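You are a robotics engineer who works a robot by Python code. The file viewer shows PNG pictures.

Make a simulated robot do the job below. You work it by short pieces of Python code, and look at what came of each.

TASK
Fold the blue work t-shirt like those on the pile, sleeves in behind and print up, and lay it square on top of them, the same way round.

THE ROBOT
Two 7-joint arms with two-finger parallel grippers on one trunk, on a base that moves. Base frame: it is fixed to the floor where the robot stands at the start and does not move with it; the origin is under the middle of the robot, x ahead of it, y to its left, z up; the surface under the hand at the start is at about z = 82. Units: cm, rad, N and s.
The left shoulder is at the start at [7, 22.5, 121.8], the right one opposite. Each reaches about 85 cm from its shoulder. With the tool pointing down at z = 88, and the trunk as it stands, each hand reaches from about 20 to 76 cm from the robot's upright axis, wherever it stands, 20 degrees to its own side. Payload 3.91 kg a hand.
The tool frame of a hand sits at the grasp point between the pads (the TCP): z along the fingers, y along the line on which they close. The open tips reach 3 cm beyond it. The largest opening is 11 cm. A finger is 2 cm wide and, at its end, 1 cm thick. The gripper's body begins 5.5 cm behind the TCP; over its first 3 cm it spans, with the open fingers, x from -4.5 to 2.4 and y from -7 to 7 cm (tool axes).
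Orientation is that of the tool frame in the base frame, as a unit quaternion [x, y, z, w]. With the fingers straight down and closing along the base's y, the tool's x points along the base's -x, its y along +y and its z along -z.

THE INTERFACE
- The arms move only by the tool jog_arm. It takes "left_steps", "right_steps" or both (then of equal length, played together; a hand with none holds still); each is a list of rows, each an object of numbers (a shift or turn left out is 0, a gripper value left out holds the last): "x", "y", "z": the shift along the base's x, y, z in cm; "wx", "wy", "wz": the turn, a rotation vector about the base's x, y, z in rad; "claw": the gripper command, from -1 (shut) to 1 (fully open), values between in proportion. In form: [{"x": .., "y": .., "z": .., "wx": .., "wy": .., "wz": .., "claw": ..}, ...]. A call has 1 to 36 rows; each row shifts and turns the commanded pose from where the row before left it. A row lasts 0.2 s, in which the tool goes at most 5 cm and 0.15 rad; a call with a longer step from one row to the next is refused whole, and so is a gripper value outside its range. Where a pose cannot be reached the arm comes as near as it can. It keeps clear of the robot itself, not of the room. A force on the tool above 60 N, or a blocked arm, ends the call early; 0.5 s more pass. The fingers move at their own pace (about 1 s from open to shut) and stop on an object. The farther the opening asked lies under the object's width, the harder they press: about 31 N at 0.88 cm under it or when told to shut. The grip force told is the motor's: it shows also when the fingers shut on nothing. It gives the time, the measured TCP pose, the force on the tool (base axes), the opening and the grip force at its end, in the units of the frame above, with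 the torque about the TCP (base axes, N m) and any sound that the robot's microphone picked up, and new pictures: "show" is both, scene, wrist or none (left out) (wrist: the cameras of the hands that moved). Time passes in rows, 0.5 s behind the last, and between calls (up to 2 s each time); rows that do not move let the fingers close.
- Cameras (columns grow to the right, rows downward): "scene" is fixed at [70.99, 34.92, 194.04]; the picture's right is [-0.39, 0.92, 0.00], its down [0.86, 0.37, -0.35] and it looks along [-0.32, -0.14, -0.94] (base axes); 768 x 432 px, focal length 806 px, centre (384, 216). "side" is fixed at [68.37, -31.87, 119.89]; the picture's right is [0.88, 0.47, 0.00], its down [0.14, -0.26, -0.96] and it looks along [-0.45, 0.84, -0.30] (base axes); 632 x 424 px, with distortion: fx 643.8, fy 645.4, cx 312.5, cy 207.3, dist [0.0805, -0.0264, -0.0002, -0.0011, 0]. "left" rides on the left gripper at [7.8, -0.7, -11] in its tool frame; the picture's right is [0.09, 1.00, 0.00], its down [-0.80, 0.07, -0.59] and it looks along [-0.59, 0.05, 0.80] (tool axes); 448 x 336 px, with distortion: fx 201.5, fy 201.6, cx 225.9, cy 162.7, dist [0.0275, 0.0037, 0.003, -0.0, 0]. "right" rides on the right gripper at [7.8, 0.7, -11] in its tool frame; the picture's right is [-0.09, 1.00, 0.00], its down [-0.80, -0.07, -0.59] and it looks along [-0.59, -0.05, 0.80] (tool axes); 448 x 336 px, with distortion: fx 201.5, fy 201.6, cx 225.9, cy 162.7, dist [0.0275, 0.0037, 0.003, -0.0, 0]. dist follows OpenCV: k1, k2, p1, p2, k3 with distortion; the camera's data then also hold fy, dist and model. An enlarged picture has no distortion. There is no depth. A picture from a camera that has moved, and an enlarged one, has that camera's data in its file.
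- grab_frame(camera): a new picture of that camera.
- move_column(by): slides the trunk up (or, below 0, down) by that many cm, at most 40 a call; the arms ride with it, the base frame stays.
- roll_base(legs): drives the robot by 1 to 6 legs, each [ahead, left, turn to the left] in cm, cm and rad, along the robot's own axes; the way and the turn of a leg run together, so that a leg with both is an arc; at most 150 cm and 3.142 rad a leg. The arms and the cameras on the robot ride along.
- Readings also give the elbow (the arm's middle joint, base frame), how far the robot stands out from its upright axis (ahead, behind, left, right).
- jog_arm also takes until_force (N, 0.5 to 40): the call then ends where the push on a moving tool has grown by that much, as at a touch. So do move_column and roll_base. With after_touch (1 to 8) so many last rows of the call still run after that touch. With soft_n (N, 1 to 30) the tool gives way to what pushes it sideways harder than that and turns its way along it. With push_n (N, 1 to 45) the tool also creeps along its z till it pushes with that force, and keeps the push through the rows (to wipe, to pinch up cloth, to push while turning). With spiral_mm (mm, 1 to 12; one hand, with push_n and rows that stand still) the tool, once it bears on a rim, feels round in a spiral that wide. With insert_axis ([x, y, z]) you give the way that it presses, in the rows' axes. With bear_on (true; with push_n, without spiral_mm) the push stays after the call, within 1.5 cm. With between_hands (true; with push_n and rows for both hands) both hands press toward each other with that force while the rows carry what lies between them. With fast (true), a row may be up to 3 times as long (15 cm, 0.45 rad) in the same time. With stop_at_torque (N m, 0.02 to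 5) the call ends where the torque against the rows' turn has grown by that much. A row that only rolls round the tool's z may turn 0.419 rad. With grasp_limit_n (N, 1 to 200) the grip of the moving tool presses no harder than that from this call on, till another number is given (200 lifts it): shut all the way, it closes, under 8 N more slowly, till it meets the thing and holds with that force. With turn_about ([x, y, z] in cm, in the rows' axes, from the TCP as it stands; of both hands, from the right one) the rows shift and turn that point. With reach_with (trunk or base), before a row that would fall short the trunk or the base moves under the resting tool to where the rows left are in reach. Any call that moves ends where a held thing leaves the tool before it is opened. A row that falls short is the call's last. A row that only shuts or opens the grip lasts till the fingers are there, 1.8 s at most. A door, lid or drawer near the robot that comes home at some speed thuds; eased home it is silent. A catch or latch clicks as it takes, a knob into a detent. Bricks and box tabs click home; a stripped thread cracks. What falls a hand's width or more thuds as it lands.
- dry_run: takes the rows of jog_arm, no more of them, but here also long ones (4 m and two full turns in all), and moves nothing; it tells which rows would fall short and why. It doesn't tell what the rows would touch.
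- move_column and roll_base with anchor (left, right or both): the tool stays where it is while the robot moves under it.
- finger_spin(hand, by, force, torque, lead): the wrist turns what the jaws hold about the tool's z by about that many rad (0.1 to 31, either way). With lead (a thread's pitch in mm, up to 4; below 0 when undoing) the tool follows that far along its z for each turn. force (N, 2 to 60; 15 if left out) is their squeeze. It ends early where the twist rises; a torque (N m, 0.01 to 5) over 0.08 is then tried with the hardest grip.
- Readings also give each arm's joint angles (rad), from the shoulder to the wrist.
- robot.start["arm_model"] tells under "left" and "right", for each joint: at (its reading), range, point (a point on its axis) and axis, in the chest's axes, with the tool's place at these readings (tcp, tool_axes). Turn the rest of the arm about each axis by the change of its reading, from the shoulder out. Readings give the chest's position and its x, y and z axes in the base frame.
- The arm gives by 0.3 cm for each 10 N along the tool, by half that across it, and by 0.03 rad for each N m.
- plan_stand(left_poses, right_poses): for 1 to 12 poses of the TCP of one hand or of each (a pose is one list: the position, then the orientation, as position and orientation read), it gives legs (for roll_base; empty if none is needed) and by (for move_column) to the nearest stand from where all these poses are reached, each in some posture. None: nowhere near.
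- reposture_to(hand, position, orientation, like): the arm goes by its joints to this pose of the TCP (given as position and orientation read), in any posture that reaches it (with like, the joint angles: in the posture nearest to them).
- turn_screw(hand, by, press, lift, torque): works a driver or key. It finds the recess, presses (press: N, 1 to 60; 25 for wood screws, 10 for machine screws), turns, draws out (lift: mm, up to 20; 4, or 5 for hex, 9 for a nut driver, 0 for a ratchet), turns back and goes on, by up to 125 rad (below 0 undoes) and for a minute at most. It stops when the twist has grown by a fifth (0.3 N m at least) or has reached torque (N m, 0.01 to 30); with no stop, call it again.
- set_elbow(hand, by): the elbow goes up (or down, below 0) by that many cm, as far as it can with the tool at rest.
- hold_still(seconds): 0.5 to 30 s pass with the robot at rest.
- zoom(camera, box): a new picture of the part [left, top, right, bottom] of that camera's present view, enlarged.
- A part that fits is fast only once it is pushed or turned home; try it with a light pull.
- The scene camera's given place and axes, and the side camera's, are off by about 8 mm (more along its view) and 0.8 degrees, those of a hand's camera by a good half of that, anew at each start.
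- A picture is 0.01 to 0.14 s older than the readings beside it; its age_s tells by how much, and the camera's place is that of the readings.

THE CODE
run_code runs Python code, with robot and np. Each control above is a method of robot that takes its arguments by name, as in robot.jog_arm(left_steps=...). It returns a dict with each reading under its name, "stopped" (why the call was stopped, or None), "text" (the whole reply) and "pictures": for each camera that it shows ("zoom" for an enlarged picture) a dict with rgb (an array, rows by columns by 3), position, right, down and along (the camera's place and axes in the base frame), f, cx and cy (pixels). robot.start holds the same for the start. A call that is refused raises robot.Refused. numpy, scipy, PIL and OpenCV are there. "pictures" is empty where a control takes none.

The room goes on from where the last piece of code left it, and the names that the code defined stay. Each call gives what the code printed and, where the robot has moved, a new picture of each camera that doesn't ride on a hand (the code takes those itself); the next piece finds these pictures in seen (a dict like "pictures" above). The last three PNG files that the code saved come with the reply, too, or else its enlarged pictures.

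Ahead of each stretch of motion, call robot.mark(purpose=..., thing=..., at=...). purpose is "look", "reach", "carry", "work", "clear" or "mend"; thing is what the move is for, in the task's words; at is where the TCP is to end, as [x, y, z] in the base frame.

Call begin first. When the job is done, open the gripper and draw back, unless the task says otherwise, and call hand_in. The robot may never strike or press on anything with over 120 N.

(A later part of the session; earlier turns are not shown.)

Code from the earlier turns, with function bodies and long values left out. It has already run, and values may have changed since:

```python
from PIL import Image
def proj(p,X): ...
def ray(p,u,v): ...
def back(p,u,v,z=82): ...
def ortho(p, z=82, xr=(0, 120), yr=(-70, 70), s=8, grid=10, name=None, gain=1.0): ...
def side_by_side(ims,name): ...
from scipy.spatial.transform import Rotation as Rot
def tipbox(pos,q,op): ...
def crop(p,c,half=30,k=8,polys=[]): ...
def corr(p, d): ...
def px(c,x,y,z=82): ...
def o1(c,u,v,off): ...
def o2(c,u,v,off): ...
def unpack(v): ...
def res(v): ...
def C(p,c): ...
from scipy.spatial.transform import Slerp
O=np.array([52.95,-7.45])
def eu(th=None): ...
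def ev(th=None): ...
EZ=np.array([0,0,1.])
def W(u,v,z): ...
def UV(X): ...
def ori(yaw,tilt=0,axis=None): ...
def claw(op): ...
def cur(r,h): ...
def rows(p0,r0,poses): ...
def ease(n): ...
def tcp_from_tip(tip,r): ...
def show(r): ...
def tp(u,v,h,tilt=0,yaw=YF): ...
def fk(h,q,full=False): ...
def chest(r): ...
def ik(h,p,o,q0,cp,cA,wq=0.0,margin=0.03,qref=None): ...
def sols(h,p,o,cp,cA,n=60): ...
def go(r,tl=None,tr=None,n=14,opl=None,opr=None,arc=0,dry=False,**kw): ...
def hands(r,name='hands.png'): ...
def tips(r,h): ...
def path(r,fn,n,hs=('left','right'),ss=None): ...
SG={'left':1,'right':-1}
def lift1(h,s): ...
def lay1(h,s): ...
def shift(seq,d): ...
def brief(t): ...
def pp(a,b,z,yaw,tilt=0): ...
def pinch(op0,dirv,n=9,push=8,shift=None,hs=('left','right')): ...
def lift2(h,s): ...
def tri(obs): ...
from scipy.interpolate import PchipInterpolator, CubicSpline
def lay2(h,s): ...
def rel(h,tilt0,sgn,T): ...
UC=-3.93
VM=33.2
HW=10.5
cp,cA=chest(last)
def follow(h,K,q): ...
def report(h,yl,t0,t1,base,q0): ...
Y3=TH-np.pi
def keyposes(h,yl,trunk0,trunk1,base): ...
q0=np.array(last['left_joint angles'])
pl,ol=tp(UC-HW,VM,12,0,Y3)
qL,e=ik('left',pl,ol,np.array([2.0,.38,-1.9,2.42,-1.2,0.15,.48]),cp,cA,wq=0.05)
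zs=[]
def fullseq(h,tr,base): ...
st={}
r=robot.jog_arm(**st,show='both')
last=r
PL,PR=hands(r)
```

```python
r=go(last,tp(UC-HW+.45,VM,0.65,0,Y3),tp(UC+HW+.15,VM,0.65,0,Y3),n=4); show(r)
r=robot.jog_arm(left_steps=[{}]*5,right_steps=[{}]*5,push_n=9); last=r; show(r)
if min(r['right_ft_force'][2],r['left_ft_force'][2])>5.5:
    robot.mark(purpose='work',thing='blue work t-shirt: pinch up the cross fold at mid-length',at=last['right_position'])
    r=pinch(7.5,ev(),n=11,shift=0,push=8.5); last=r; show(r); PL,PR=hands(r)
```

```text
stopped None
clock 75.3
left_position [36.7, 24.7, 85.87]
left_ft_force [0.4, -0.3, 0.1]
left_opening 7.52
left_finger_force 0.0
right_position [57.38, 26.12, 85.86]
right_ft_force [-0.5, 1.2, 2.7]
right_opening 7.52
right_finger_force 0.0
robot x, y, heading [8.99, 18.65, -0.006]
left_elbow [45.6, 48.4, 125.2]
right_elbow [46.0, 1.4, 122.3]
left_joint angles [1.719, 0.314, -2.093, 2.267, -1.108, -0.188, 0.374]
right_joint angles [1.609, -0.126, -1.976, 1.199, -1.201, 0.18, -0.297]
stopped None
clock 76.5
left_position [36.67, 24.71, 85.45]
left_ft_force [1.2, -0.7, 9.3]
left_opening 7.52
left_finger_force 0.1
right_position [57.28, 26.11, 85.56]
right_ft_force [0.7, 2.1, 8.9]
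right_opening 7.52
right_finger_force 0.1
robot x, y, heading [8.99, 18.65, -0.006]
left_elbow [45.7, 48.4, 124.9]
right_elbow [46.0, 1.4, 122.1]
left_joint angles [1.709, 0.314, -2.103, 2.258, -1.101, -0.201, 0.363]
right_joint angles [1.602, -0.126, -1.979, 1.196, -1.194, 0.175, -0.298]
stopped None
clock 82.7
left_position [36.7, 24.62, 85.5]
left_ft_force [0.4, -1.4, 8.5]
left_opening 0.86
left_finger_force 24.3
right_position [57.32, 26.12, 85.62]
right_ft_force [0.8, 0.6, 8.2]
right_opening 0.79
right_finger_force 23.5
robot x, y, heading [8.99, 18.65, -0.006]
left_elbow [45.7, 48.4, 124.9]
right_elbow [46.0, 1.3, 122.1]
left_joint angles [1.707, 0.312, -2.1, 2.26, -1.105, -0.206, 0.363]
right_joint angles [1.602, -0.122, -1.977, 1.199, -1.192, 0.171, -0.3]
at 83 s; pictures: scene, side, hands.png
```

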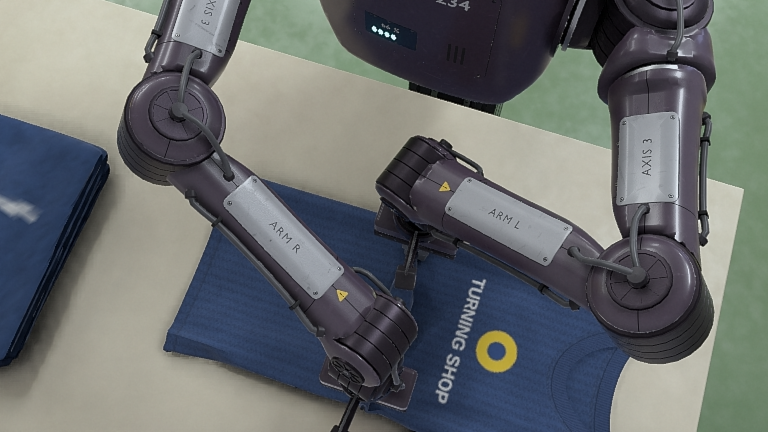

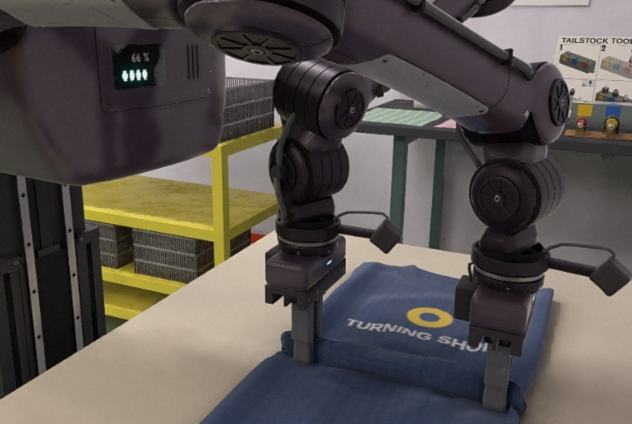

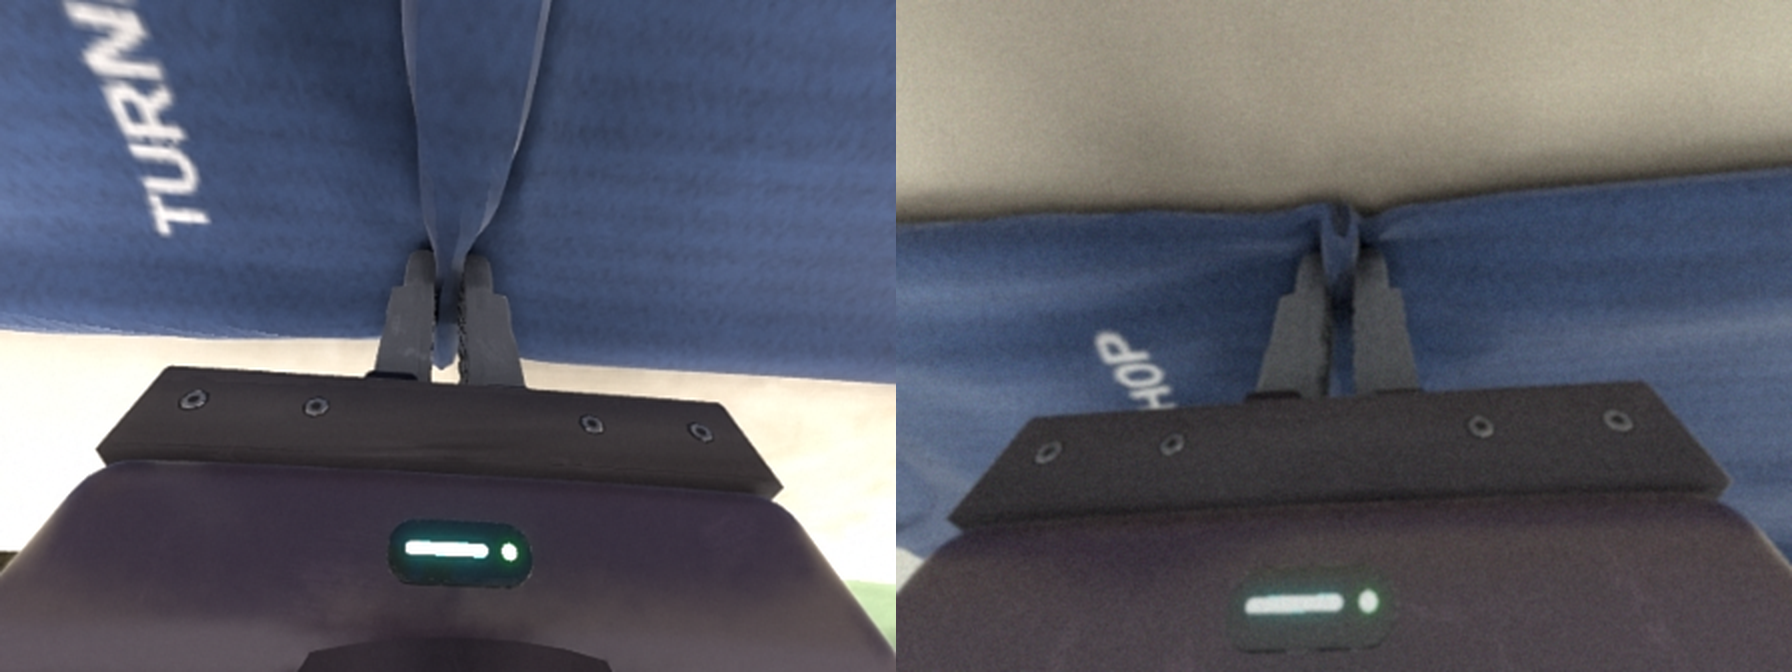

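```python
T0={h:tips(last,h) for h in SG}; print({h:np.r_[UV(T0[h]),T0[h][2]] for h in T0})
def lift3(h,s):
    o=ori(Y3); tip=T0[h].copy()-eu()*SG[h]*0.1*s; tip[2]=T0[h][2]+(101.6-T0[h][2])*s
    return (tcp_from_tip(tip,o),o)
st=path(last,lift3,14); d=robot.dry_run(**st); print(d['text'])
if 'every row' in d['text']:
    robot.mark(purpose='work',thing='blue work t-shirt: lift it at mid-length so that it hangs halved',at=[57.4,26.1,126.6])
    r=robot.jog_arm(**st,show='wrist'); last=r; show(r); PL,PR=hands(r)
```

```text
{'left': array([-13.93,  33.12,  82.5 ]), 'right': array([ 6.73, 33.18, 82.62])}
every row is in reach
stopped None
clock 86.1
left_position [36.69, 24.74, 104.27]
left_ft_force [0.0, -0.5, -2.3]
left_opening 0.82
left_finger_force 23.6
right_position [57.46, 26.15, 104.26]
right_ft_force [-0.2, -0.1, -0.4]
right_opening 0.76
right_finger_force 21.5
robot x, y, heading [8.98, 18.65, -0.006]
left_elbow [39.6, 52.8, 137.29]
right_elbow [42.5, 0.6, 136.0]
left_joint angles [2.173, 0.475, -1.693, 2.44, -1.255, 0.466, 0.515]
right_joint angles [2.094, -0.099, -1.967, 1.354, -1.241, 0.6, -0.194]
at 86 s; pictures: scene, side, hands.png
```

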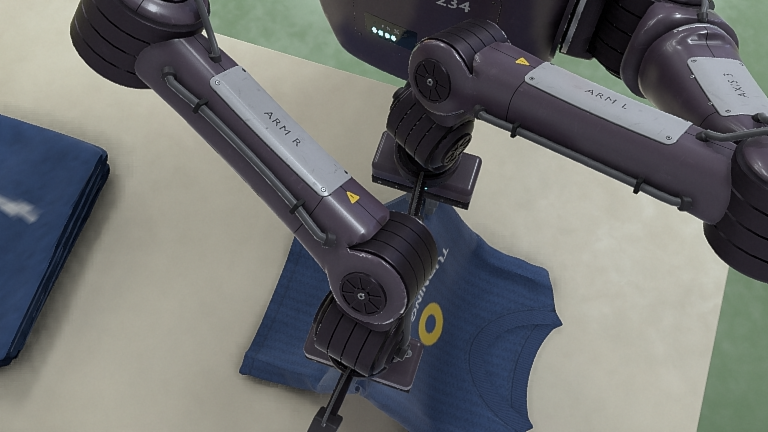

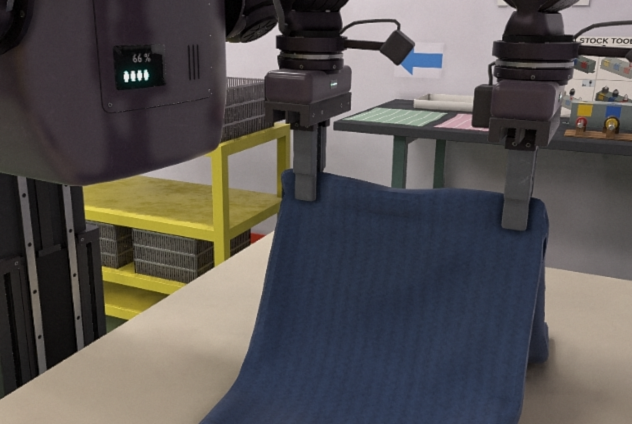

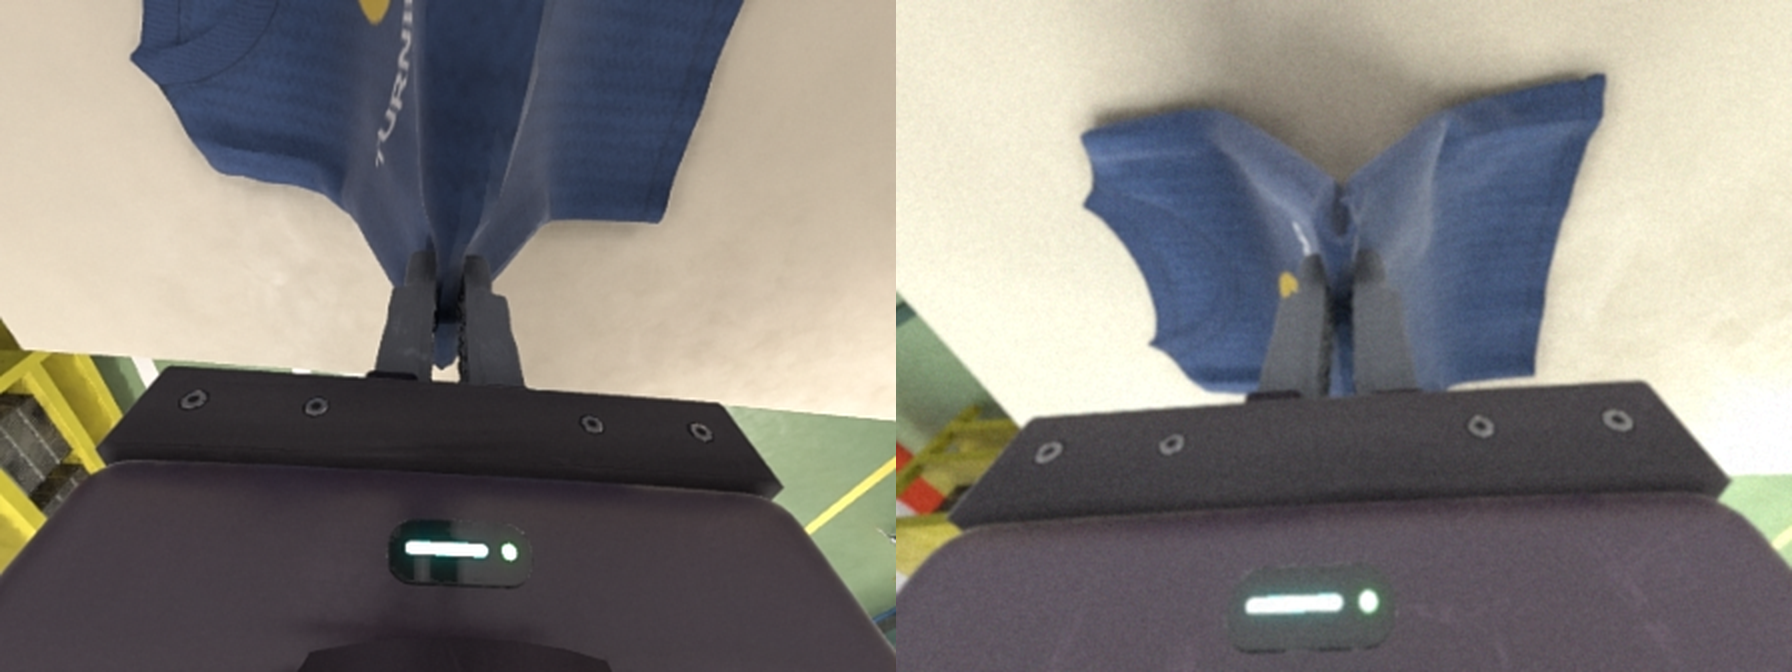

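```python
r=robot.move_column(by=22); last=r; print(r['text'])
PL,PR=hands(r)
```

```text
clock: 89.8
left_position: [36.68, 24.75, 126.22]
left_orientation: [0.999, 0.037, -0.004, -0.003]
left_ft_force: [1.3, -1.5, -1.5]
left_wrist_torque: [0.18, 0.4, -0.07]
left_opening: 0.82
left_finger_force: 23.5
left_joint angles: [2.175, 0.475, -1.693, 2.443, -1.253, 0.468, 0.522]
left_elbow: [39.6, 52.8, 159.3]
right_position: [57.51, 26.17, 126.21]
right_orientation: [0.999, 0.033, 0.0, 0.0]
right_ft_force: [-1.3, 0.3, 0.0]
right_wrist_torque: [-0.25, -0.15, 0.12]
right_opening: 0.76
right_finger_force: 21.8
right_joint angles: [2.094, -0.099, -1.965, 1.356, -1.241, 0.599, -0.19]
right_elbow: [42.5, 0.6, 158.0]
trunk travel left (down, up): [-93.4, 0.6]
robot x, y, heading: [8.99, 18.64, -0.006]
stands out: [58.0, 26.0, 41.0, 28.0]
chest position: [10.16, 18.65, 143.85]
chest axes: [[1.0, -0.006, -0.0042], [0.006, 1.0, -0.001], [0.0042, 0.001, 1.0]]
at 90 s; pictures: scene, side, hands.png
```

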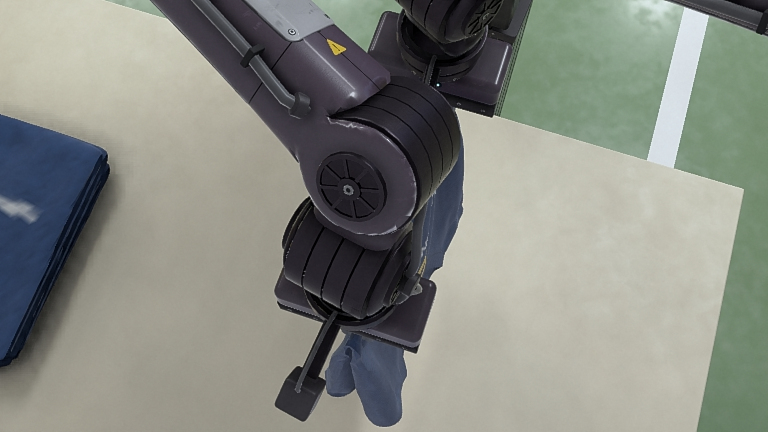

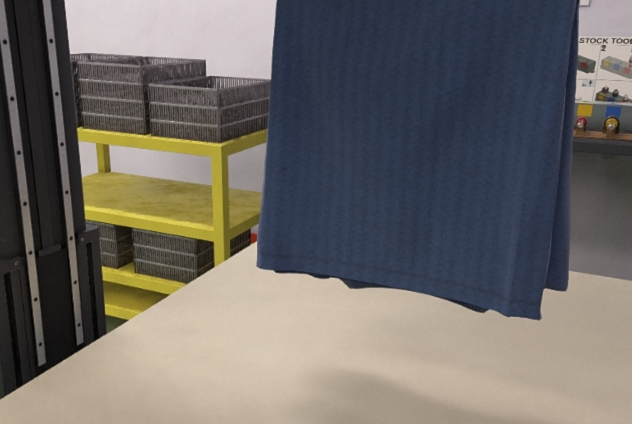

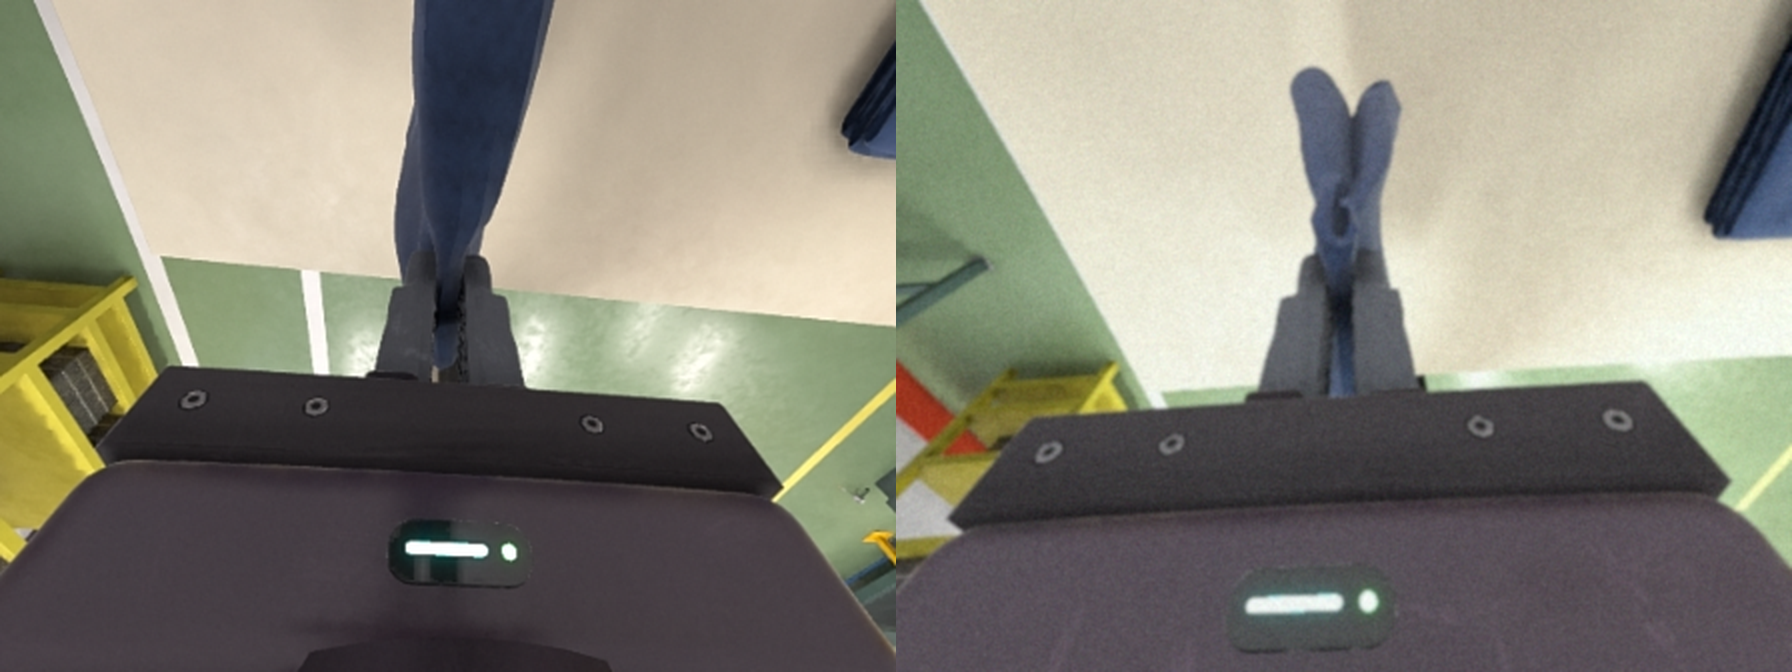

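```python
sd=C(seen['side'],'side')
def onplane(p,uv,v):
    o,d=ray(p,*uv); t=(v-(o-np.r_[O,0])@ev())/(d@ev()); X=o+t*d; return np.r_[UV(X),X[2]]
for uv,v in (((257,267),31.5),((541,319),30.5),((400,289),31.5),((352,288),35.5),((482,313),35.5),((567,291),36)): print(uv,onplane(sd,uv,v))
T1={h:tips(last,h) for h in SG}; M0=(T1['left']+T1['right'])/2; HS=np.linalg.norm(T1['left']-T1['right'])/2; print(M0,HS)
M1=np.array([58,6,M0[2]])
def turn3(h,s):
    o=ori(Y3-s*np.pi/2,-.15*s); tip=M0+(M1-M0)*s+Rot.from_rotvec([0,0,-s*np.pi/2]).apply(-eu()*HS*SG[h]); return (tcp_from_tip(tip,o),o)
st=path(last,turn3,24); print(robot.dry_run(**st)['text'])
a=robot.zoom(camera='side',box=[240,150,590,340])
```

```text
(257, 267) [-19.18  31.5   93.22]
(541, 319) [ 9.98 30.5  93.66]
(400, 289) [-3.16 31.5  93.63]
(352, 288) [-9.64 35.5  90.95]
(482, 313) [ 4.24 35.5  90.86]
(567, 291) [11.68 36.   94.48]
[ 47.08  25.47 123.22] 10.45089630579955
every row is in reach
at 90 s; pictures: scene, side, 133_zoom.png
```

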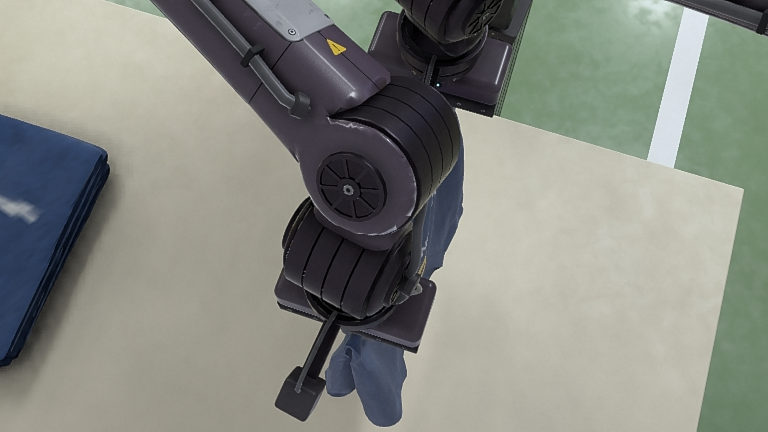

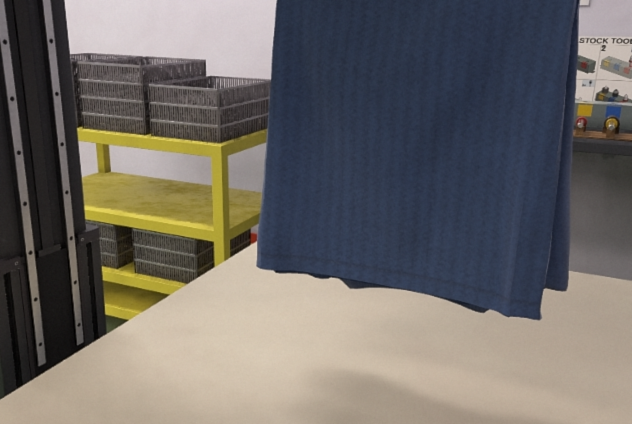

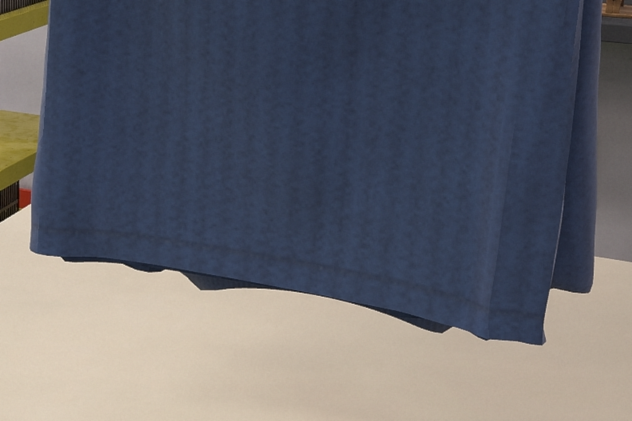

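```python
robot.mark(purpose='carry',thing='folded blue t-shirt to the pile',at=[46.0,-44.0,92.0])
r=robot.jog_arm(**path(last,turn3,26),show='both'); last=r; show(r)
Pturn=r['pictures']; hands(r,'hands0.png')
side_by_side([Image.fromarray(Pturn[c]['rgb']) for c in ('scene','side')],'turn.png')
if not r['stopped']:
    r=robot.roll_base(legs=[[3.2,-38.6,0]]); last=r; print(r['text']); PL,PR=hands(r)
```

```text
stopped None
clock 96.7
left_position [56.8, 16.37, 126.28]
left_ft_force [-0.6, -0.6, -1.6]
left_opening 0.79
left_finger_force 22.3
right_position [58.26, -4.46, 126.23]
right_ft_force [0.1, -0.1, 0.0]
right_opening 0.76
right_finger_force 20.9
robot x, y, heading [8.99, 18.64, -0.006]
left_elbow [41.1, 42.1, 161.5]
right_elbow [33.9, -25.3, 156.0]
left_joint angles [2.225, 0.101, -2.042, 1.714, -1.094, 0.435, -1.463]
right_joint angles [2.222, 0.838, -2.108, 1.929, -1.304, 0.26, 0.962]
Traceback (most recent call last):
  File "code47", line 5, in <module>
    side_by_side([Image.fromarray(Pturn[c]['rgb']) for c in ('scene','side')],'turn.png')
                                  ~~~~~^^^
KeyError: 'side'
at 97 s; pictures: scene, side, hands0.png
```

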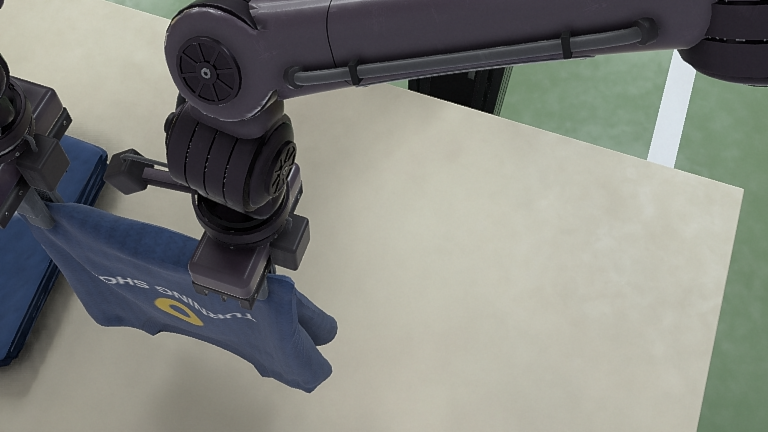

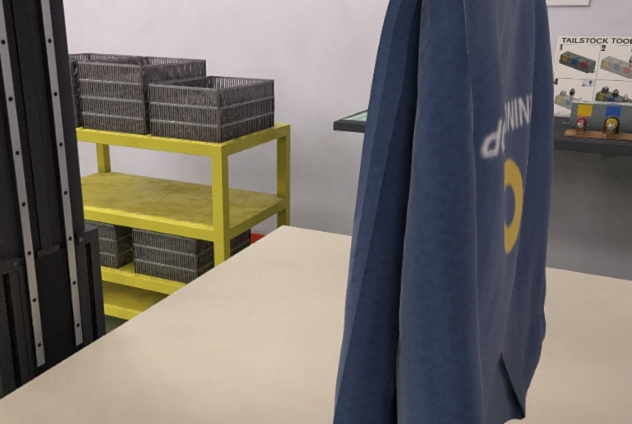

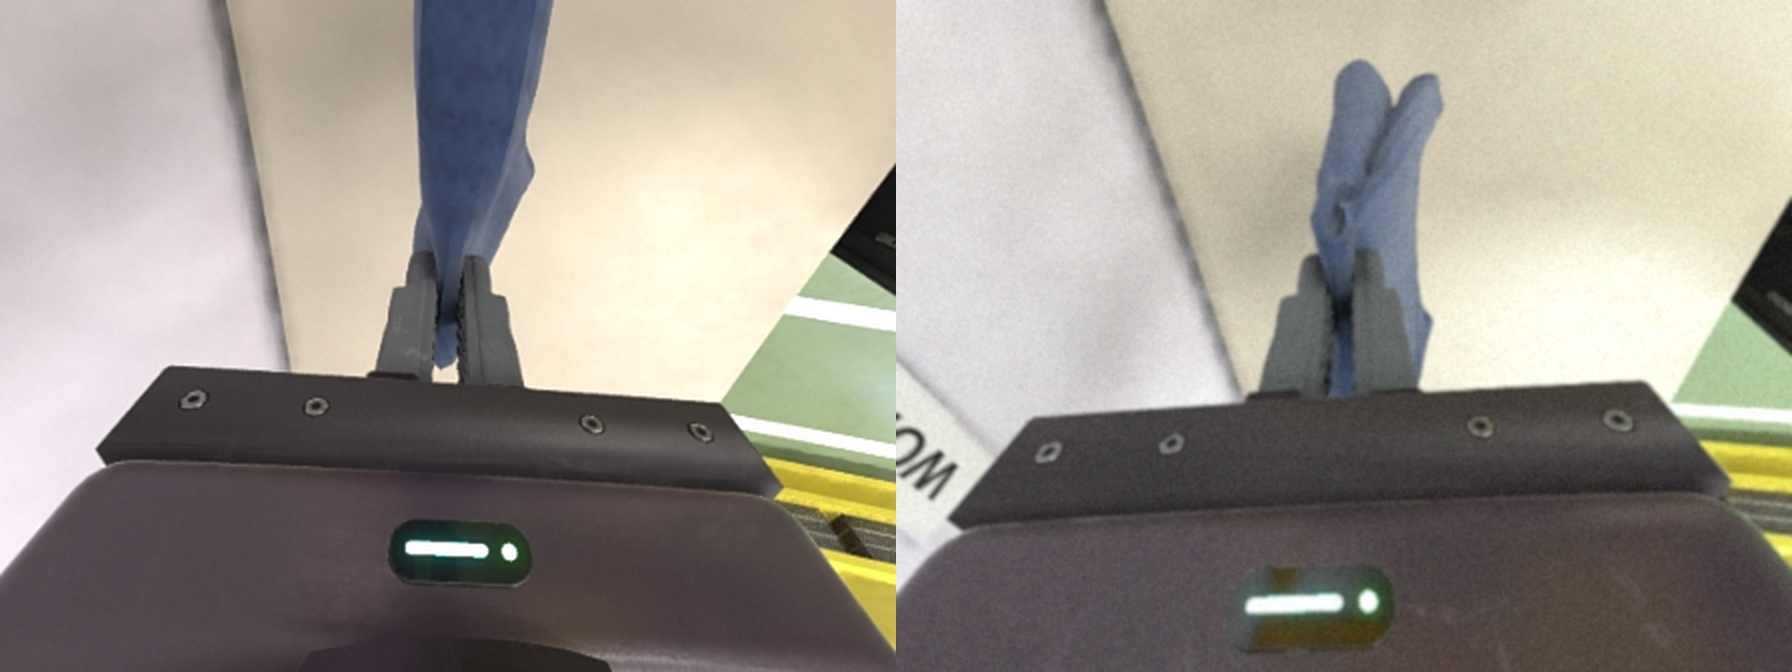

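```python
r=robot.roll_base(legs=[[3.2,-38.6,0]]); last=r; print(r['text']); PL,PR=hands(r)
side_by_side([ortho(C(PL,'left'),z=87.4,xr=(30,95),yr=(-60,-5),s=13,grid=5,gain=1.2),ortho(C(PR,'right'),z=87.4,xr=(30,95),yr=(-60,-5),s=13,grid=5,gain=1.2)],'oh.png')
```

```text
clock: 100.0
left_position: [59.83, -21.66, 126.33]
left_orientation: [0.731, -0.679, 0.055, -0.051]
left_ft_force: [0.9, -1.3, -2.0]
left_wrist_torque: [-0.03, 0.04, 0.14]
left_opening: 0.79
left_finger_force: 22.1
left_joint angles: [2.227, 0.105, -2.042, 1.716, -1.094, 0.435, -1.463]
left_elbow: [44.1, 3.8, 161.5]
right_position: [61.23, -42.53, 126.35]
right_orientation: [0.729, -0.68, 0.051, -0.053]
right_ft_force: [0.9, 1.1, 0.7]
right_wrist_torque: [-0.16, 0.07, -0.1]
right_opening: 0.76
right_finger_force: 20.5
right_joint angles: [2.224, 0.836, -2.107, 1.929, -1.304, 0.26, 0.962]
right_elbow: [36.9, -63.6, 156.1]
trunk travel left (down, up): [-93.4, 0.6]
robot x, y, heading: [12.78, -19.91, -0.007]
stands out: [54.0, 26.0, 30.0, 51.0]
chest position: [13.18, -19.66, 143.87]
chest axes: [[1.0, -0.0076, -0.004], [0.0075, 1.0, -0.001], [0.004, 0.001, 1.0]]
at 101 s; pictures: scene, side, hands.png, oh.png
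```

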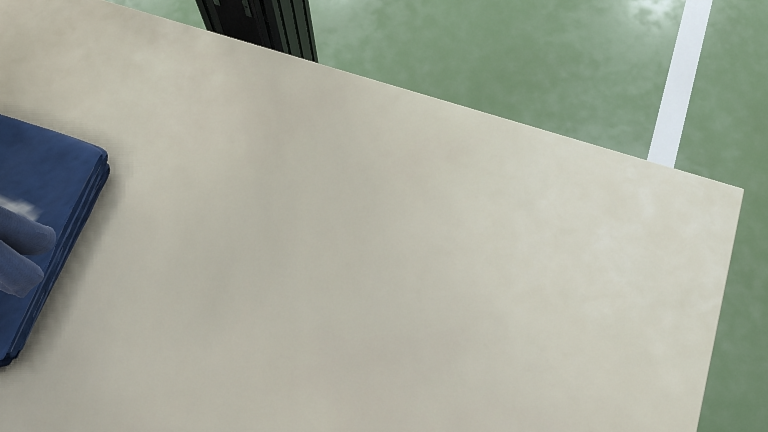

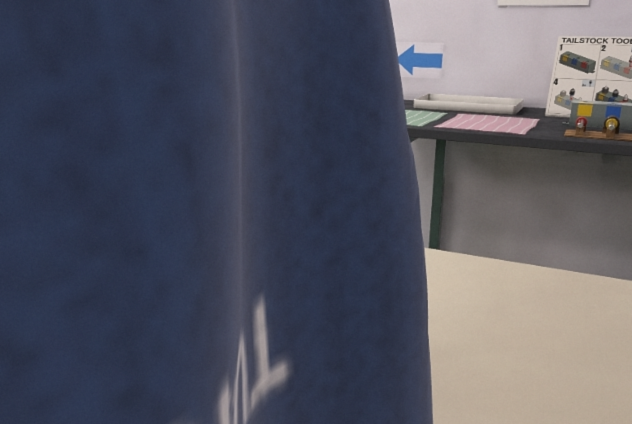

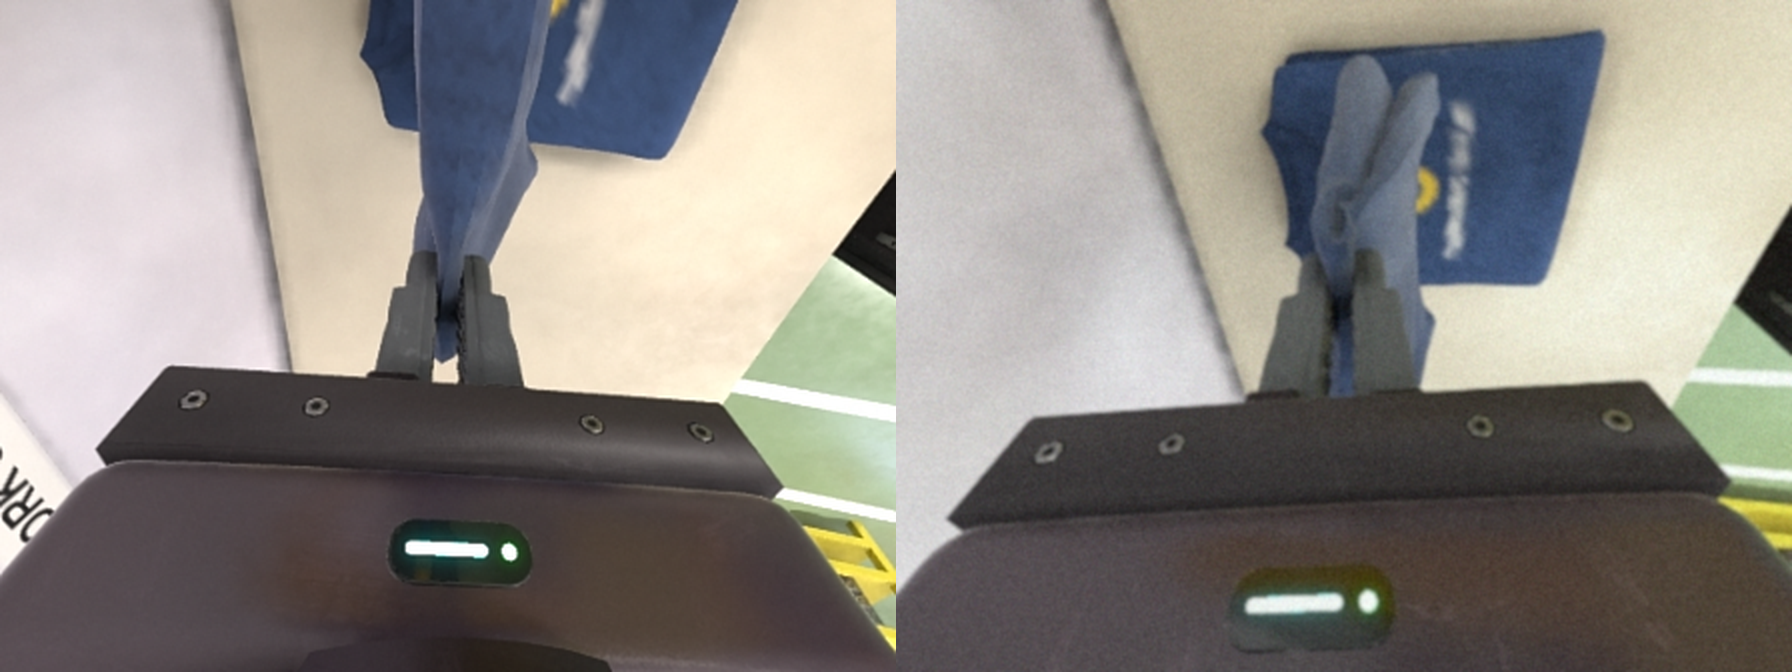

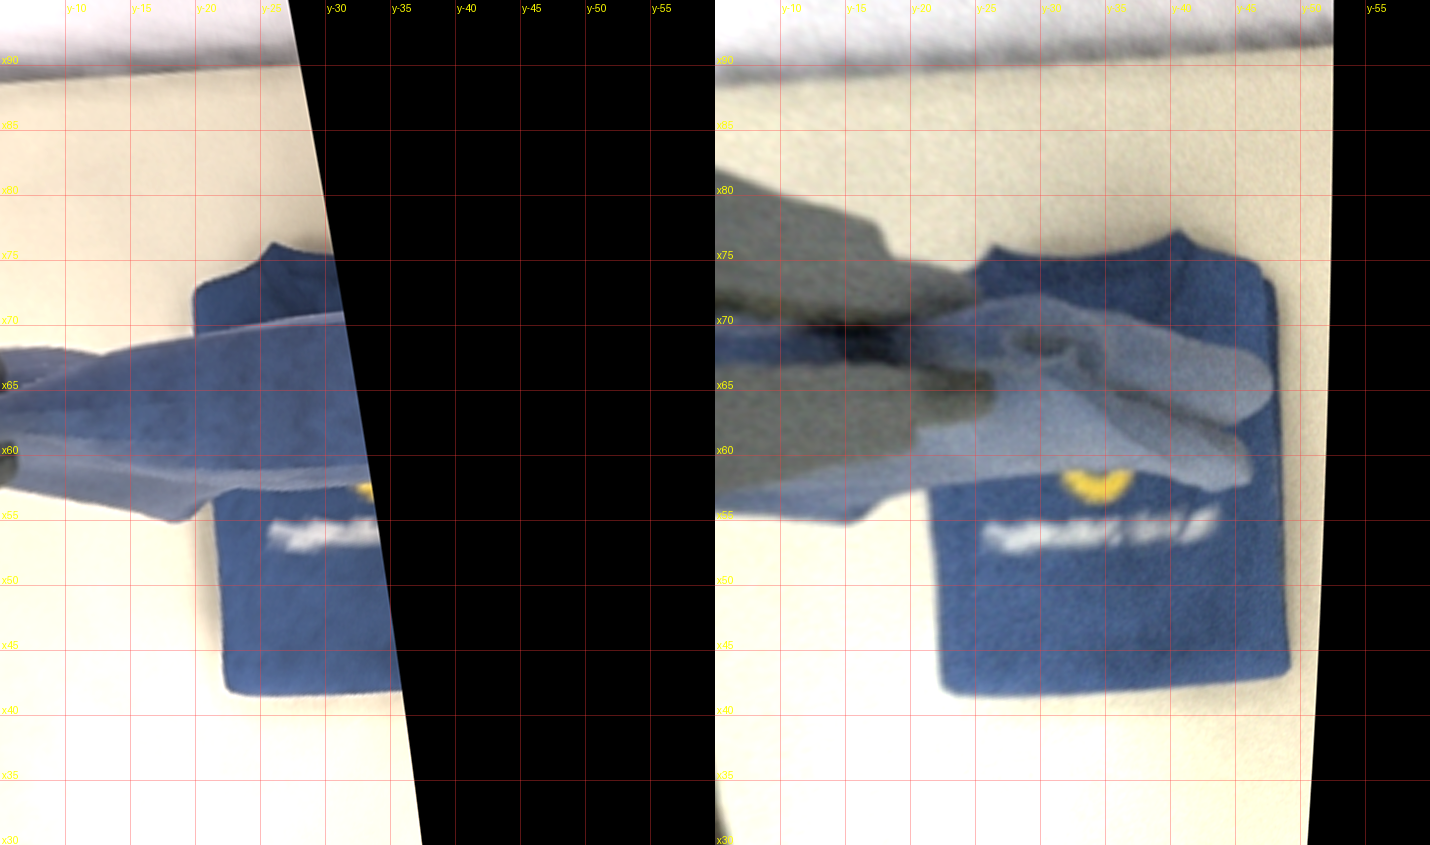

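```python
PT=0.067; PN=np.array([42.1,-35.7,0])   # middle of the pile's fold edge
def AB(X): d=np.asarray(X)-PN; return np.array([d@eu(PT),d@ev(PT),X[2]])
T1={h:tips(last,h) for h in SG}; print({h:AB(T1[h]) for h in SG})
pr=C(PR,'right'); sc=C(seen['scene'],'scene')
for uv in ((233,28.5),(266,36)): print('R',AB(back(pr,*uv,94)))
for uv in ((43,278),(55,240)): print('S',AB(back(sc,*uv,94)))
print('pile corner scene',AB(back(sc,106,152,87.0)), 'right',AB(back(pr,325,141,87.0)),AB(back(pr,354,17,87.0)))
HS=np.linalg.norm(T1['left']-T1['right'])/2; print(HS)
def pq(h,a,z,tilt,b=0):
    o=ori(PT-np.pi*1.5,tilt,axis=ev(PT)); return (tcp_from_tip(PN+a*eu(PT)+(b+HS*SG[h])*ev(PT)+z*EZ,o),o)
for a0 in (38,40):
    st={h+'_steps':rows(*cur(last,h),[pq(h,a0-2,123,-.3),pq(h,a0,119.5,-.35),pq(h,33,116,-.35),pq(h,20,104,-.45),pq(h,2.7,89.2,-.6),pq(h,-1,91,-.6),pq(h,-4,98,-.5)]) for h in SG}
    print(a0,robot.dry_run(**st)['text'])
```

```text
{'left': array([ 19.08,  12.79, 123.36]), 'right': array([ 19.07,  -8.1 , 123.38])}
R [ 21.6  -13.85  94.  ]
R [ 15.85 -12.29  94.  ]
S [20.73 17.87 94.  ]
S [15.68 16.99 94.  ]
pile corner scene [ 0.09 14.18 87.  ] right [-0.22 13.19 87.  ] [  0.05 -13.21  87.  ]
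10.44611470444854
38 every row is in reach
40 every row is in reach
at 102 s; pictures: scene, side
```

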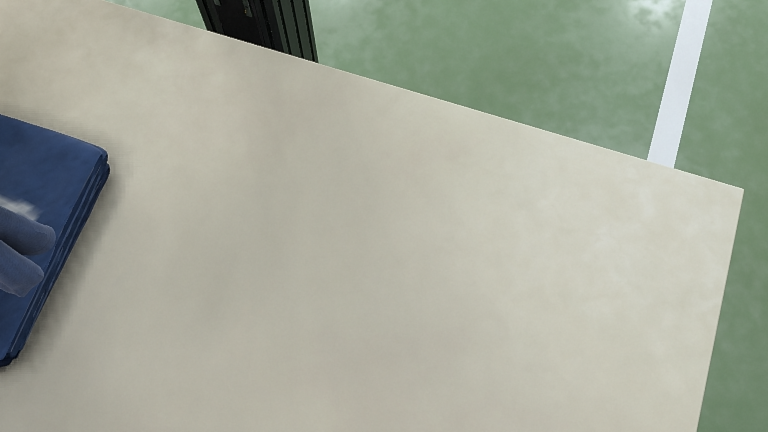

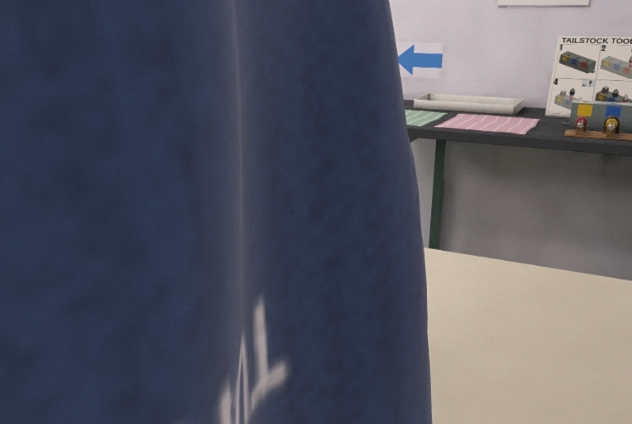

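```python
BB=0.3
r=go(last,pq('left',40,119.8,-.33,BB),pq('right',40,119.8,-.33,BB),n=18,show='wrist'); last=r; show(r); hands(r,'hands0.png')
WP3=np.array([(40,119.8),(37.2,117.3),(33,114),(25,106.9),(17,99.8),(10,93.7),(6,90.7),(3.0,89.3)])
sl_=np.r_[0,np.cumsum(np.linalg.norm(np.diff(WP3,axis=0),axis=1))]; cs3=CubicSpline(sl_/sl_[-1],WP3)
def lay3(h,s):
    a_,z=cs3(s); return pq(h,a_,z,-.33-.27*s,BB)
st=path(last,lay3,34); d=robot.dry_run(**st); print(d['text'])
if 'every row' in d['text'] and not r['stopped']:
    r=robot.jog_arm(**st,show='wrist'); last=r; show(r); PL,PR=hands(r)
```

```text
stopped None
clock 106.3
left_position [80.38, -22.64, 122.64]
left_ft_force [-1.4, -1.6, -2.2]
left_opening 0.79
left_finger_force 21.9
right_position [81.75, -43.53, 122.54]
right_ft_force [2.1, 0.2, 1.1]
right_opening 0.76
right_finger_force 21.1
robot x, y, heading [12.78, -19.94, -0.009]
left_elbow [47.8, -5.5, 151.1]
right_elbow [45.6, -54.1, 152.7]
left_joint angles [1.862, -0.213, -2.192, 0.737, -1.119, 0.396, -2.016]
right_joint angles [1.937, 0.449, -2.182, 1.115, -1.018, 0.293, 0.667]
every row is in reach
stopped None
clock 114.2
left_position [42.59, -24.78, 91.78]
left_ft_force [2.5, -1.3, 3.1]
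left_opening 0.82
left_finger_force 23.1
right_position [44.11, -45.81, 91.85]
right_ft_force [3.8, 1.6, 2.8]
right_opening 0.76
right_finger_force 21.1
robot x, y, heading [12.78, -19.94, -0.007]
left_elbow [43.6, -3.3, 126.5]
right_elbow [28.0, -69.4, 134.0]
left_joint angles [0.976, -0.134, -2.131, 1.511, -1.302, -1.145, -1.216]
right_joint angles [0.81, 1.171, -2.176, 1.998, 0.497, -0.731, -0.187]
at 114 s; pictures: scene, side, hands0.png, hands.png
```

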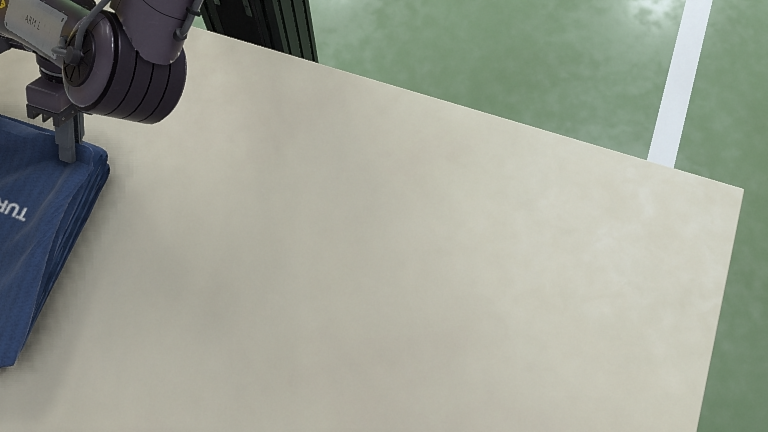

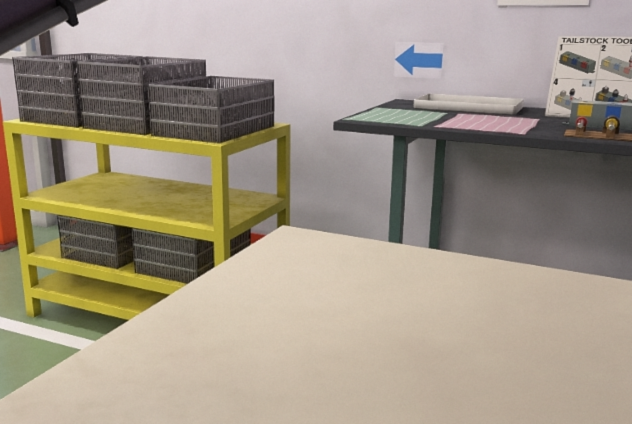

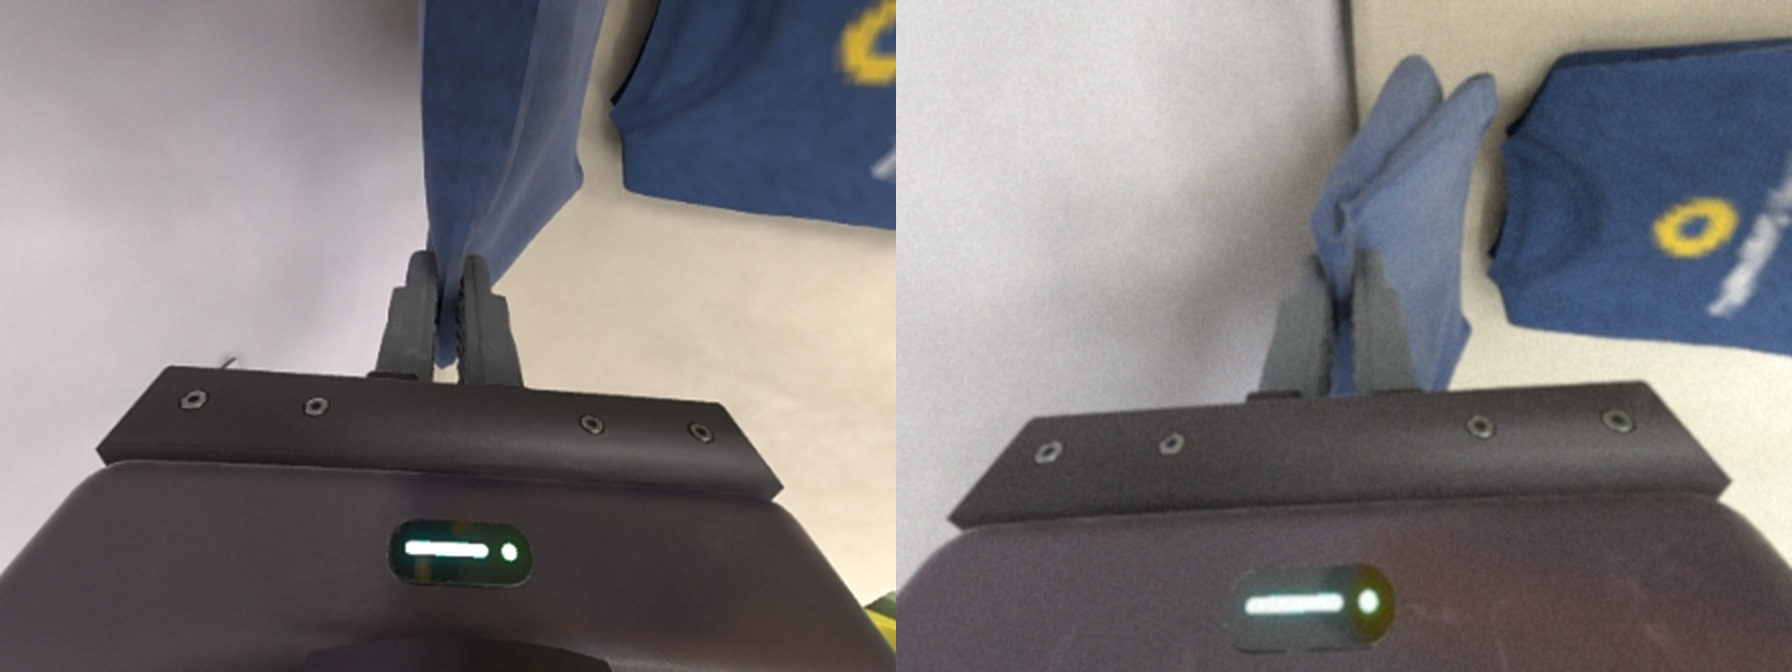

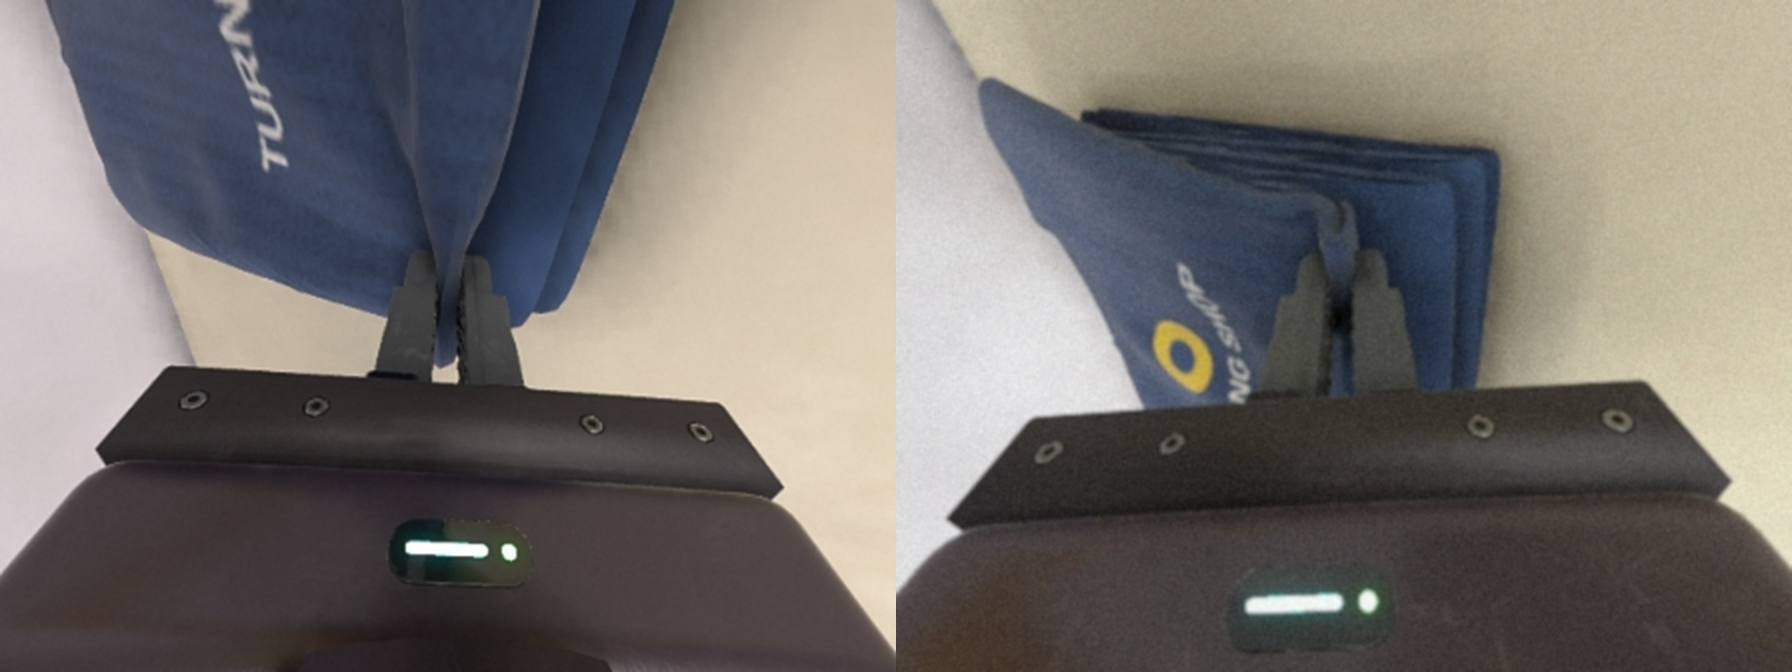

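```python
print({h:AB(tips(last,h)) for h in SG})
zs=robot.zoom(camera='scene',box=[0,90,200,390])['pictures']['zoom']
zr=robot.zoom(camera='right',box=[20,20,320,220])['pictures']['zoom']
zl=robot.zoom(camera='left',box=[10,0,340,200])['pictures']['zoom']
pr=C(PR,'right'); pl_=C(PL,'left'); sc=C(seen['scene'],'scene')
for z in (88.5,89.5,90.5):
    print(z,'ring',AB(back(pr,143,178,z)),'Rcorner',AB(back(pr,44,40,z)),'Lcorner',AB(back(pl_,62,110,z)),'T',AB(back(pl_,137,84,z)),'Tscene',AB(back(sc,26,214,z)))
X,e=tri([(pl_,(137,84)),(sc,(26,214))]); print('T tri',AB(X),e)
side_by_side([ortho(C(zs,'scene'),z=89.3,xr=(35,85),yr=(-55,-12),s=12,grid=5,gain=1.5),ortho(pl_,z=89.3,xr=(35,85),yr=(-55,-12),s=12,grid=5,gain=1.3),ortho(pr,z=89.3,xr=(35,85),yr=(-55,-12),s=12,grid=5,gain=1.3)],'oh.png')
Image.fromarray(np.clip(zs['rgb']*1.6,0,255).astype(np.uint8)).resize((1536,864),Image.LANCZOS).save('zs.png')
side_by_side([Image.fromarray(np.clip(p['rgb']*1.5,0,255).astype(np.uint8)).resize((p['rgb'].shape[1]*2,p['rgb'].shape[0]*2),Image.LANCZOS) for p in (zl,zr)],'zh.png')
```

```text
{'left': array([ 2.9 , 10.86, 89.3 ]), 'right': array([  3.03, -10.2 ,  89.38])}
88.5 ring [20.87  2.07 88.5 ] Rcorner [ 30.03 -16.74  88.5 ] Lcorner [36.03 18.78 88.5 ] T [14.41  9.48 88.5 ] Tscene [12.6  8.6 88.5]
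89.5 ring [18.58  0.33 89.5 ] Rcorner [ 26.93 -16.84  89.5 ] Lcorner [32.9  17.55 89.5 ] T [12.95  8.97 89.5 ] Tscene [12.8   9.17 89.5 ]
90.5 ring [16.28 -1.41 90.5 ] Rcorner [ 23.84 -16.94  90.5 ] Lcorner [29.77 16.33 90.5 ] T [11.49  8.47 90.5 ] Tscene [12.99  9.75 90.5 ]
T tri [12.85  9.05 89.49] [np.float64(1.4950101813979184), np.float64(0.968575141310825)]
at 114 s; pictures: oh.png, zs.png, zh.png
```

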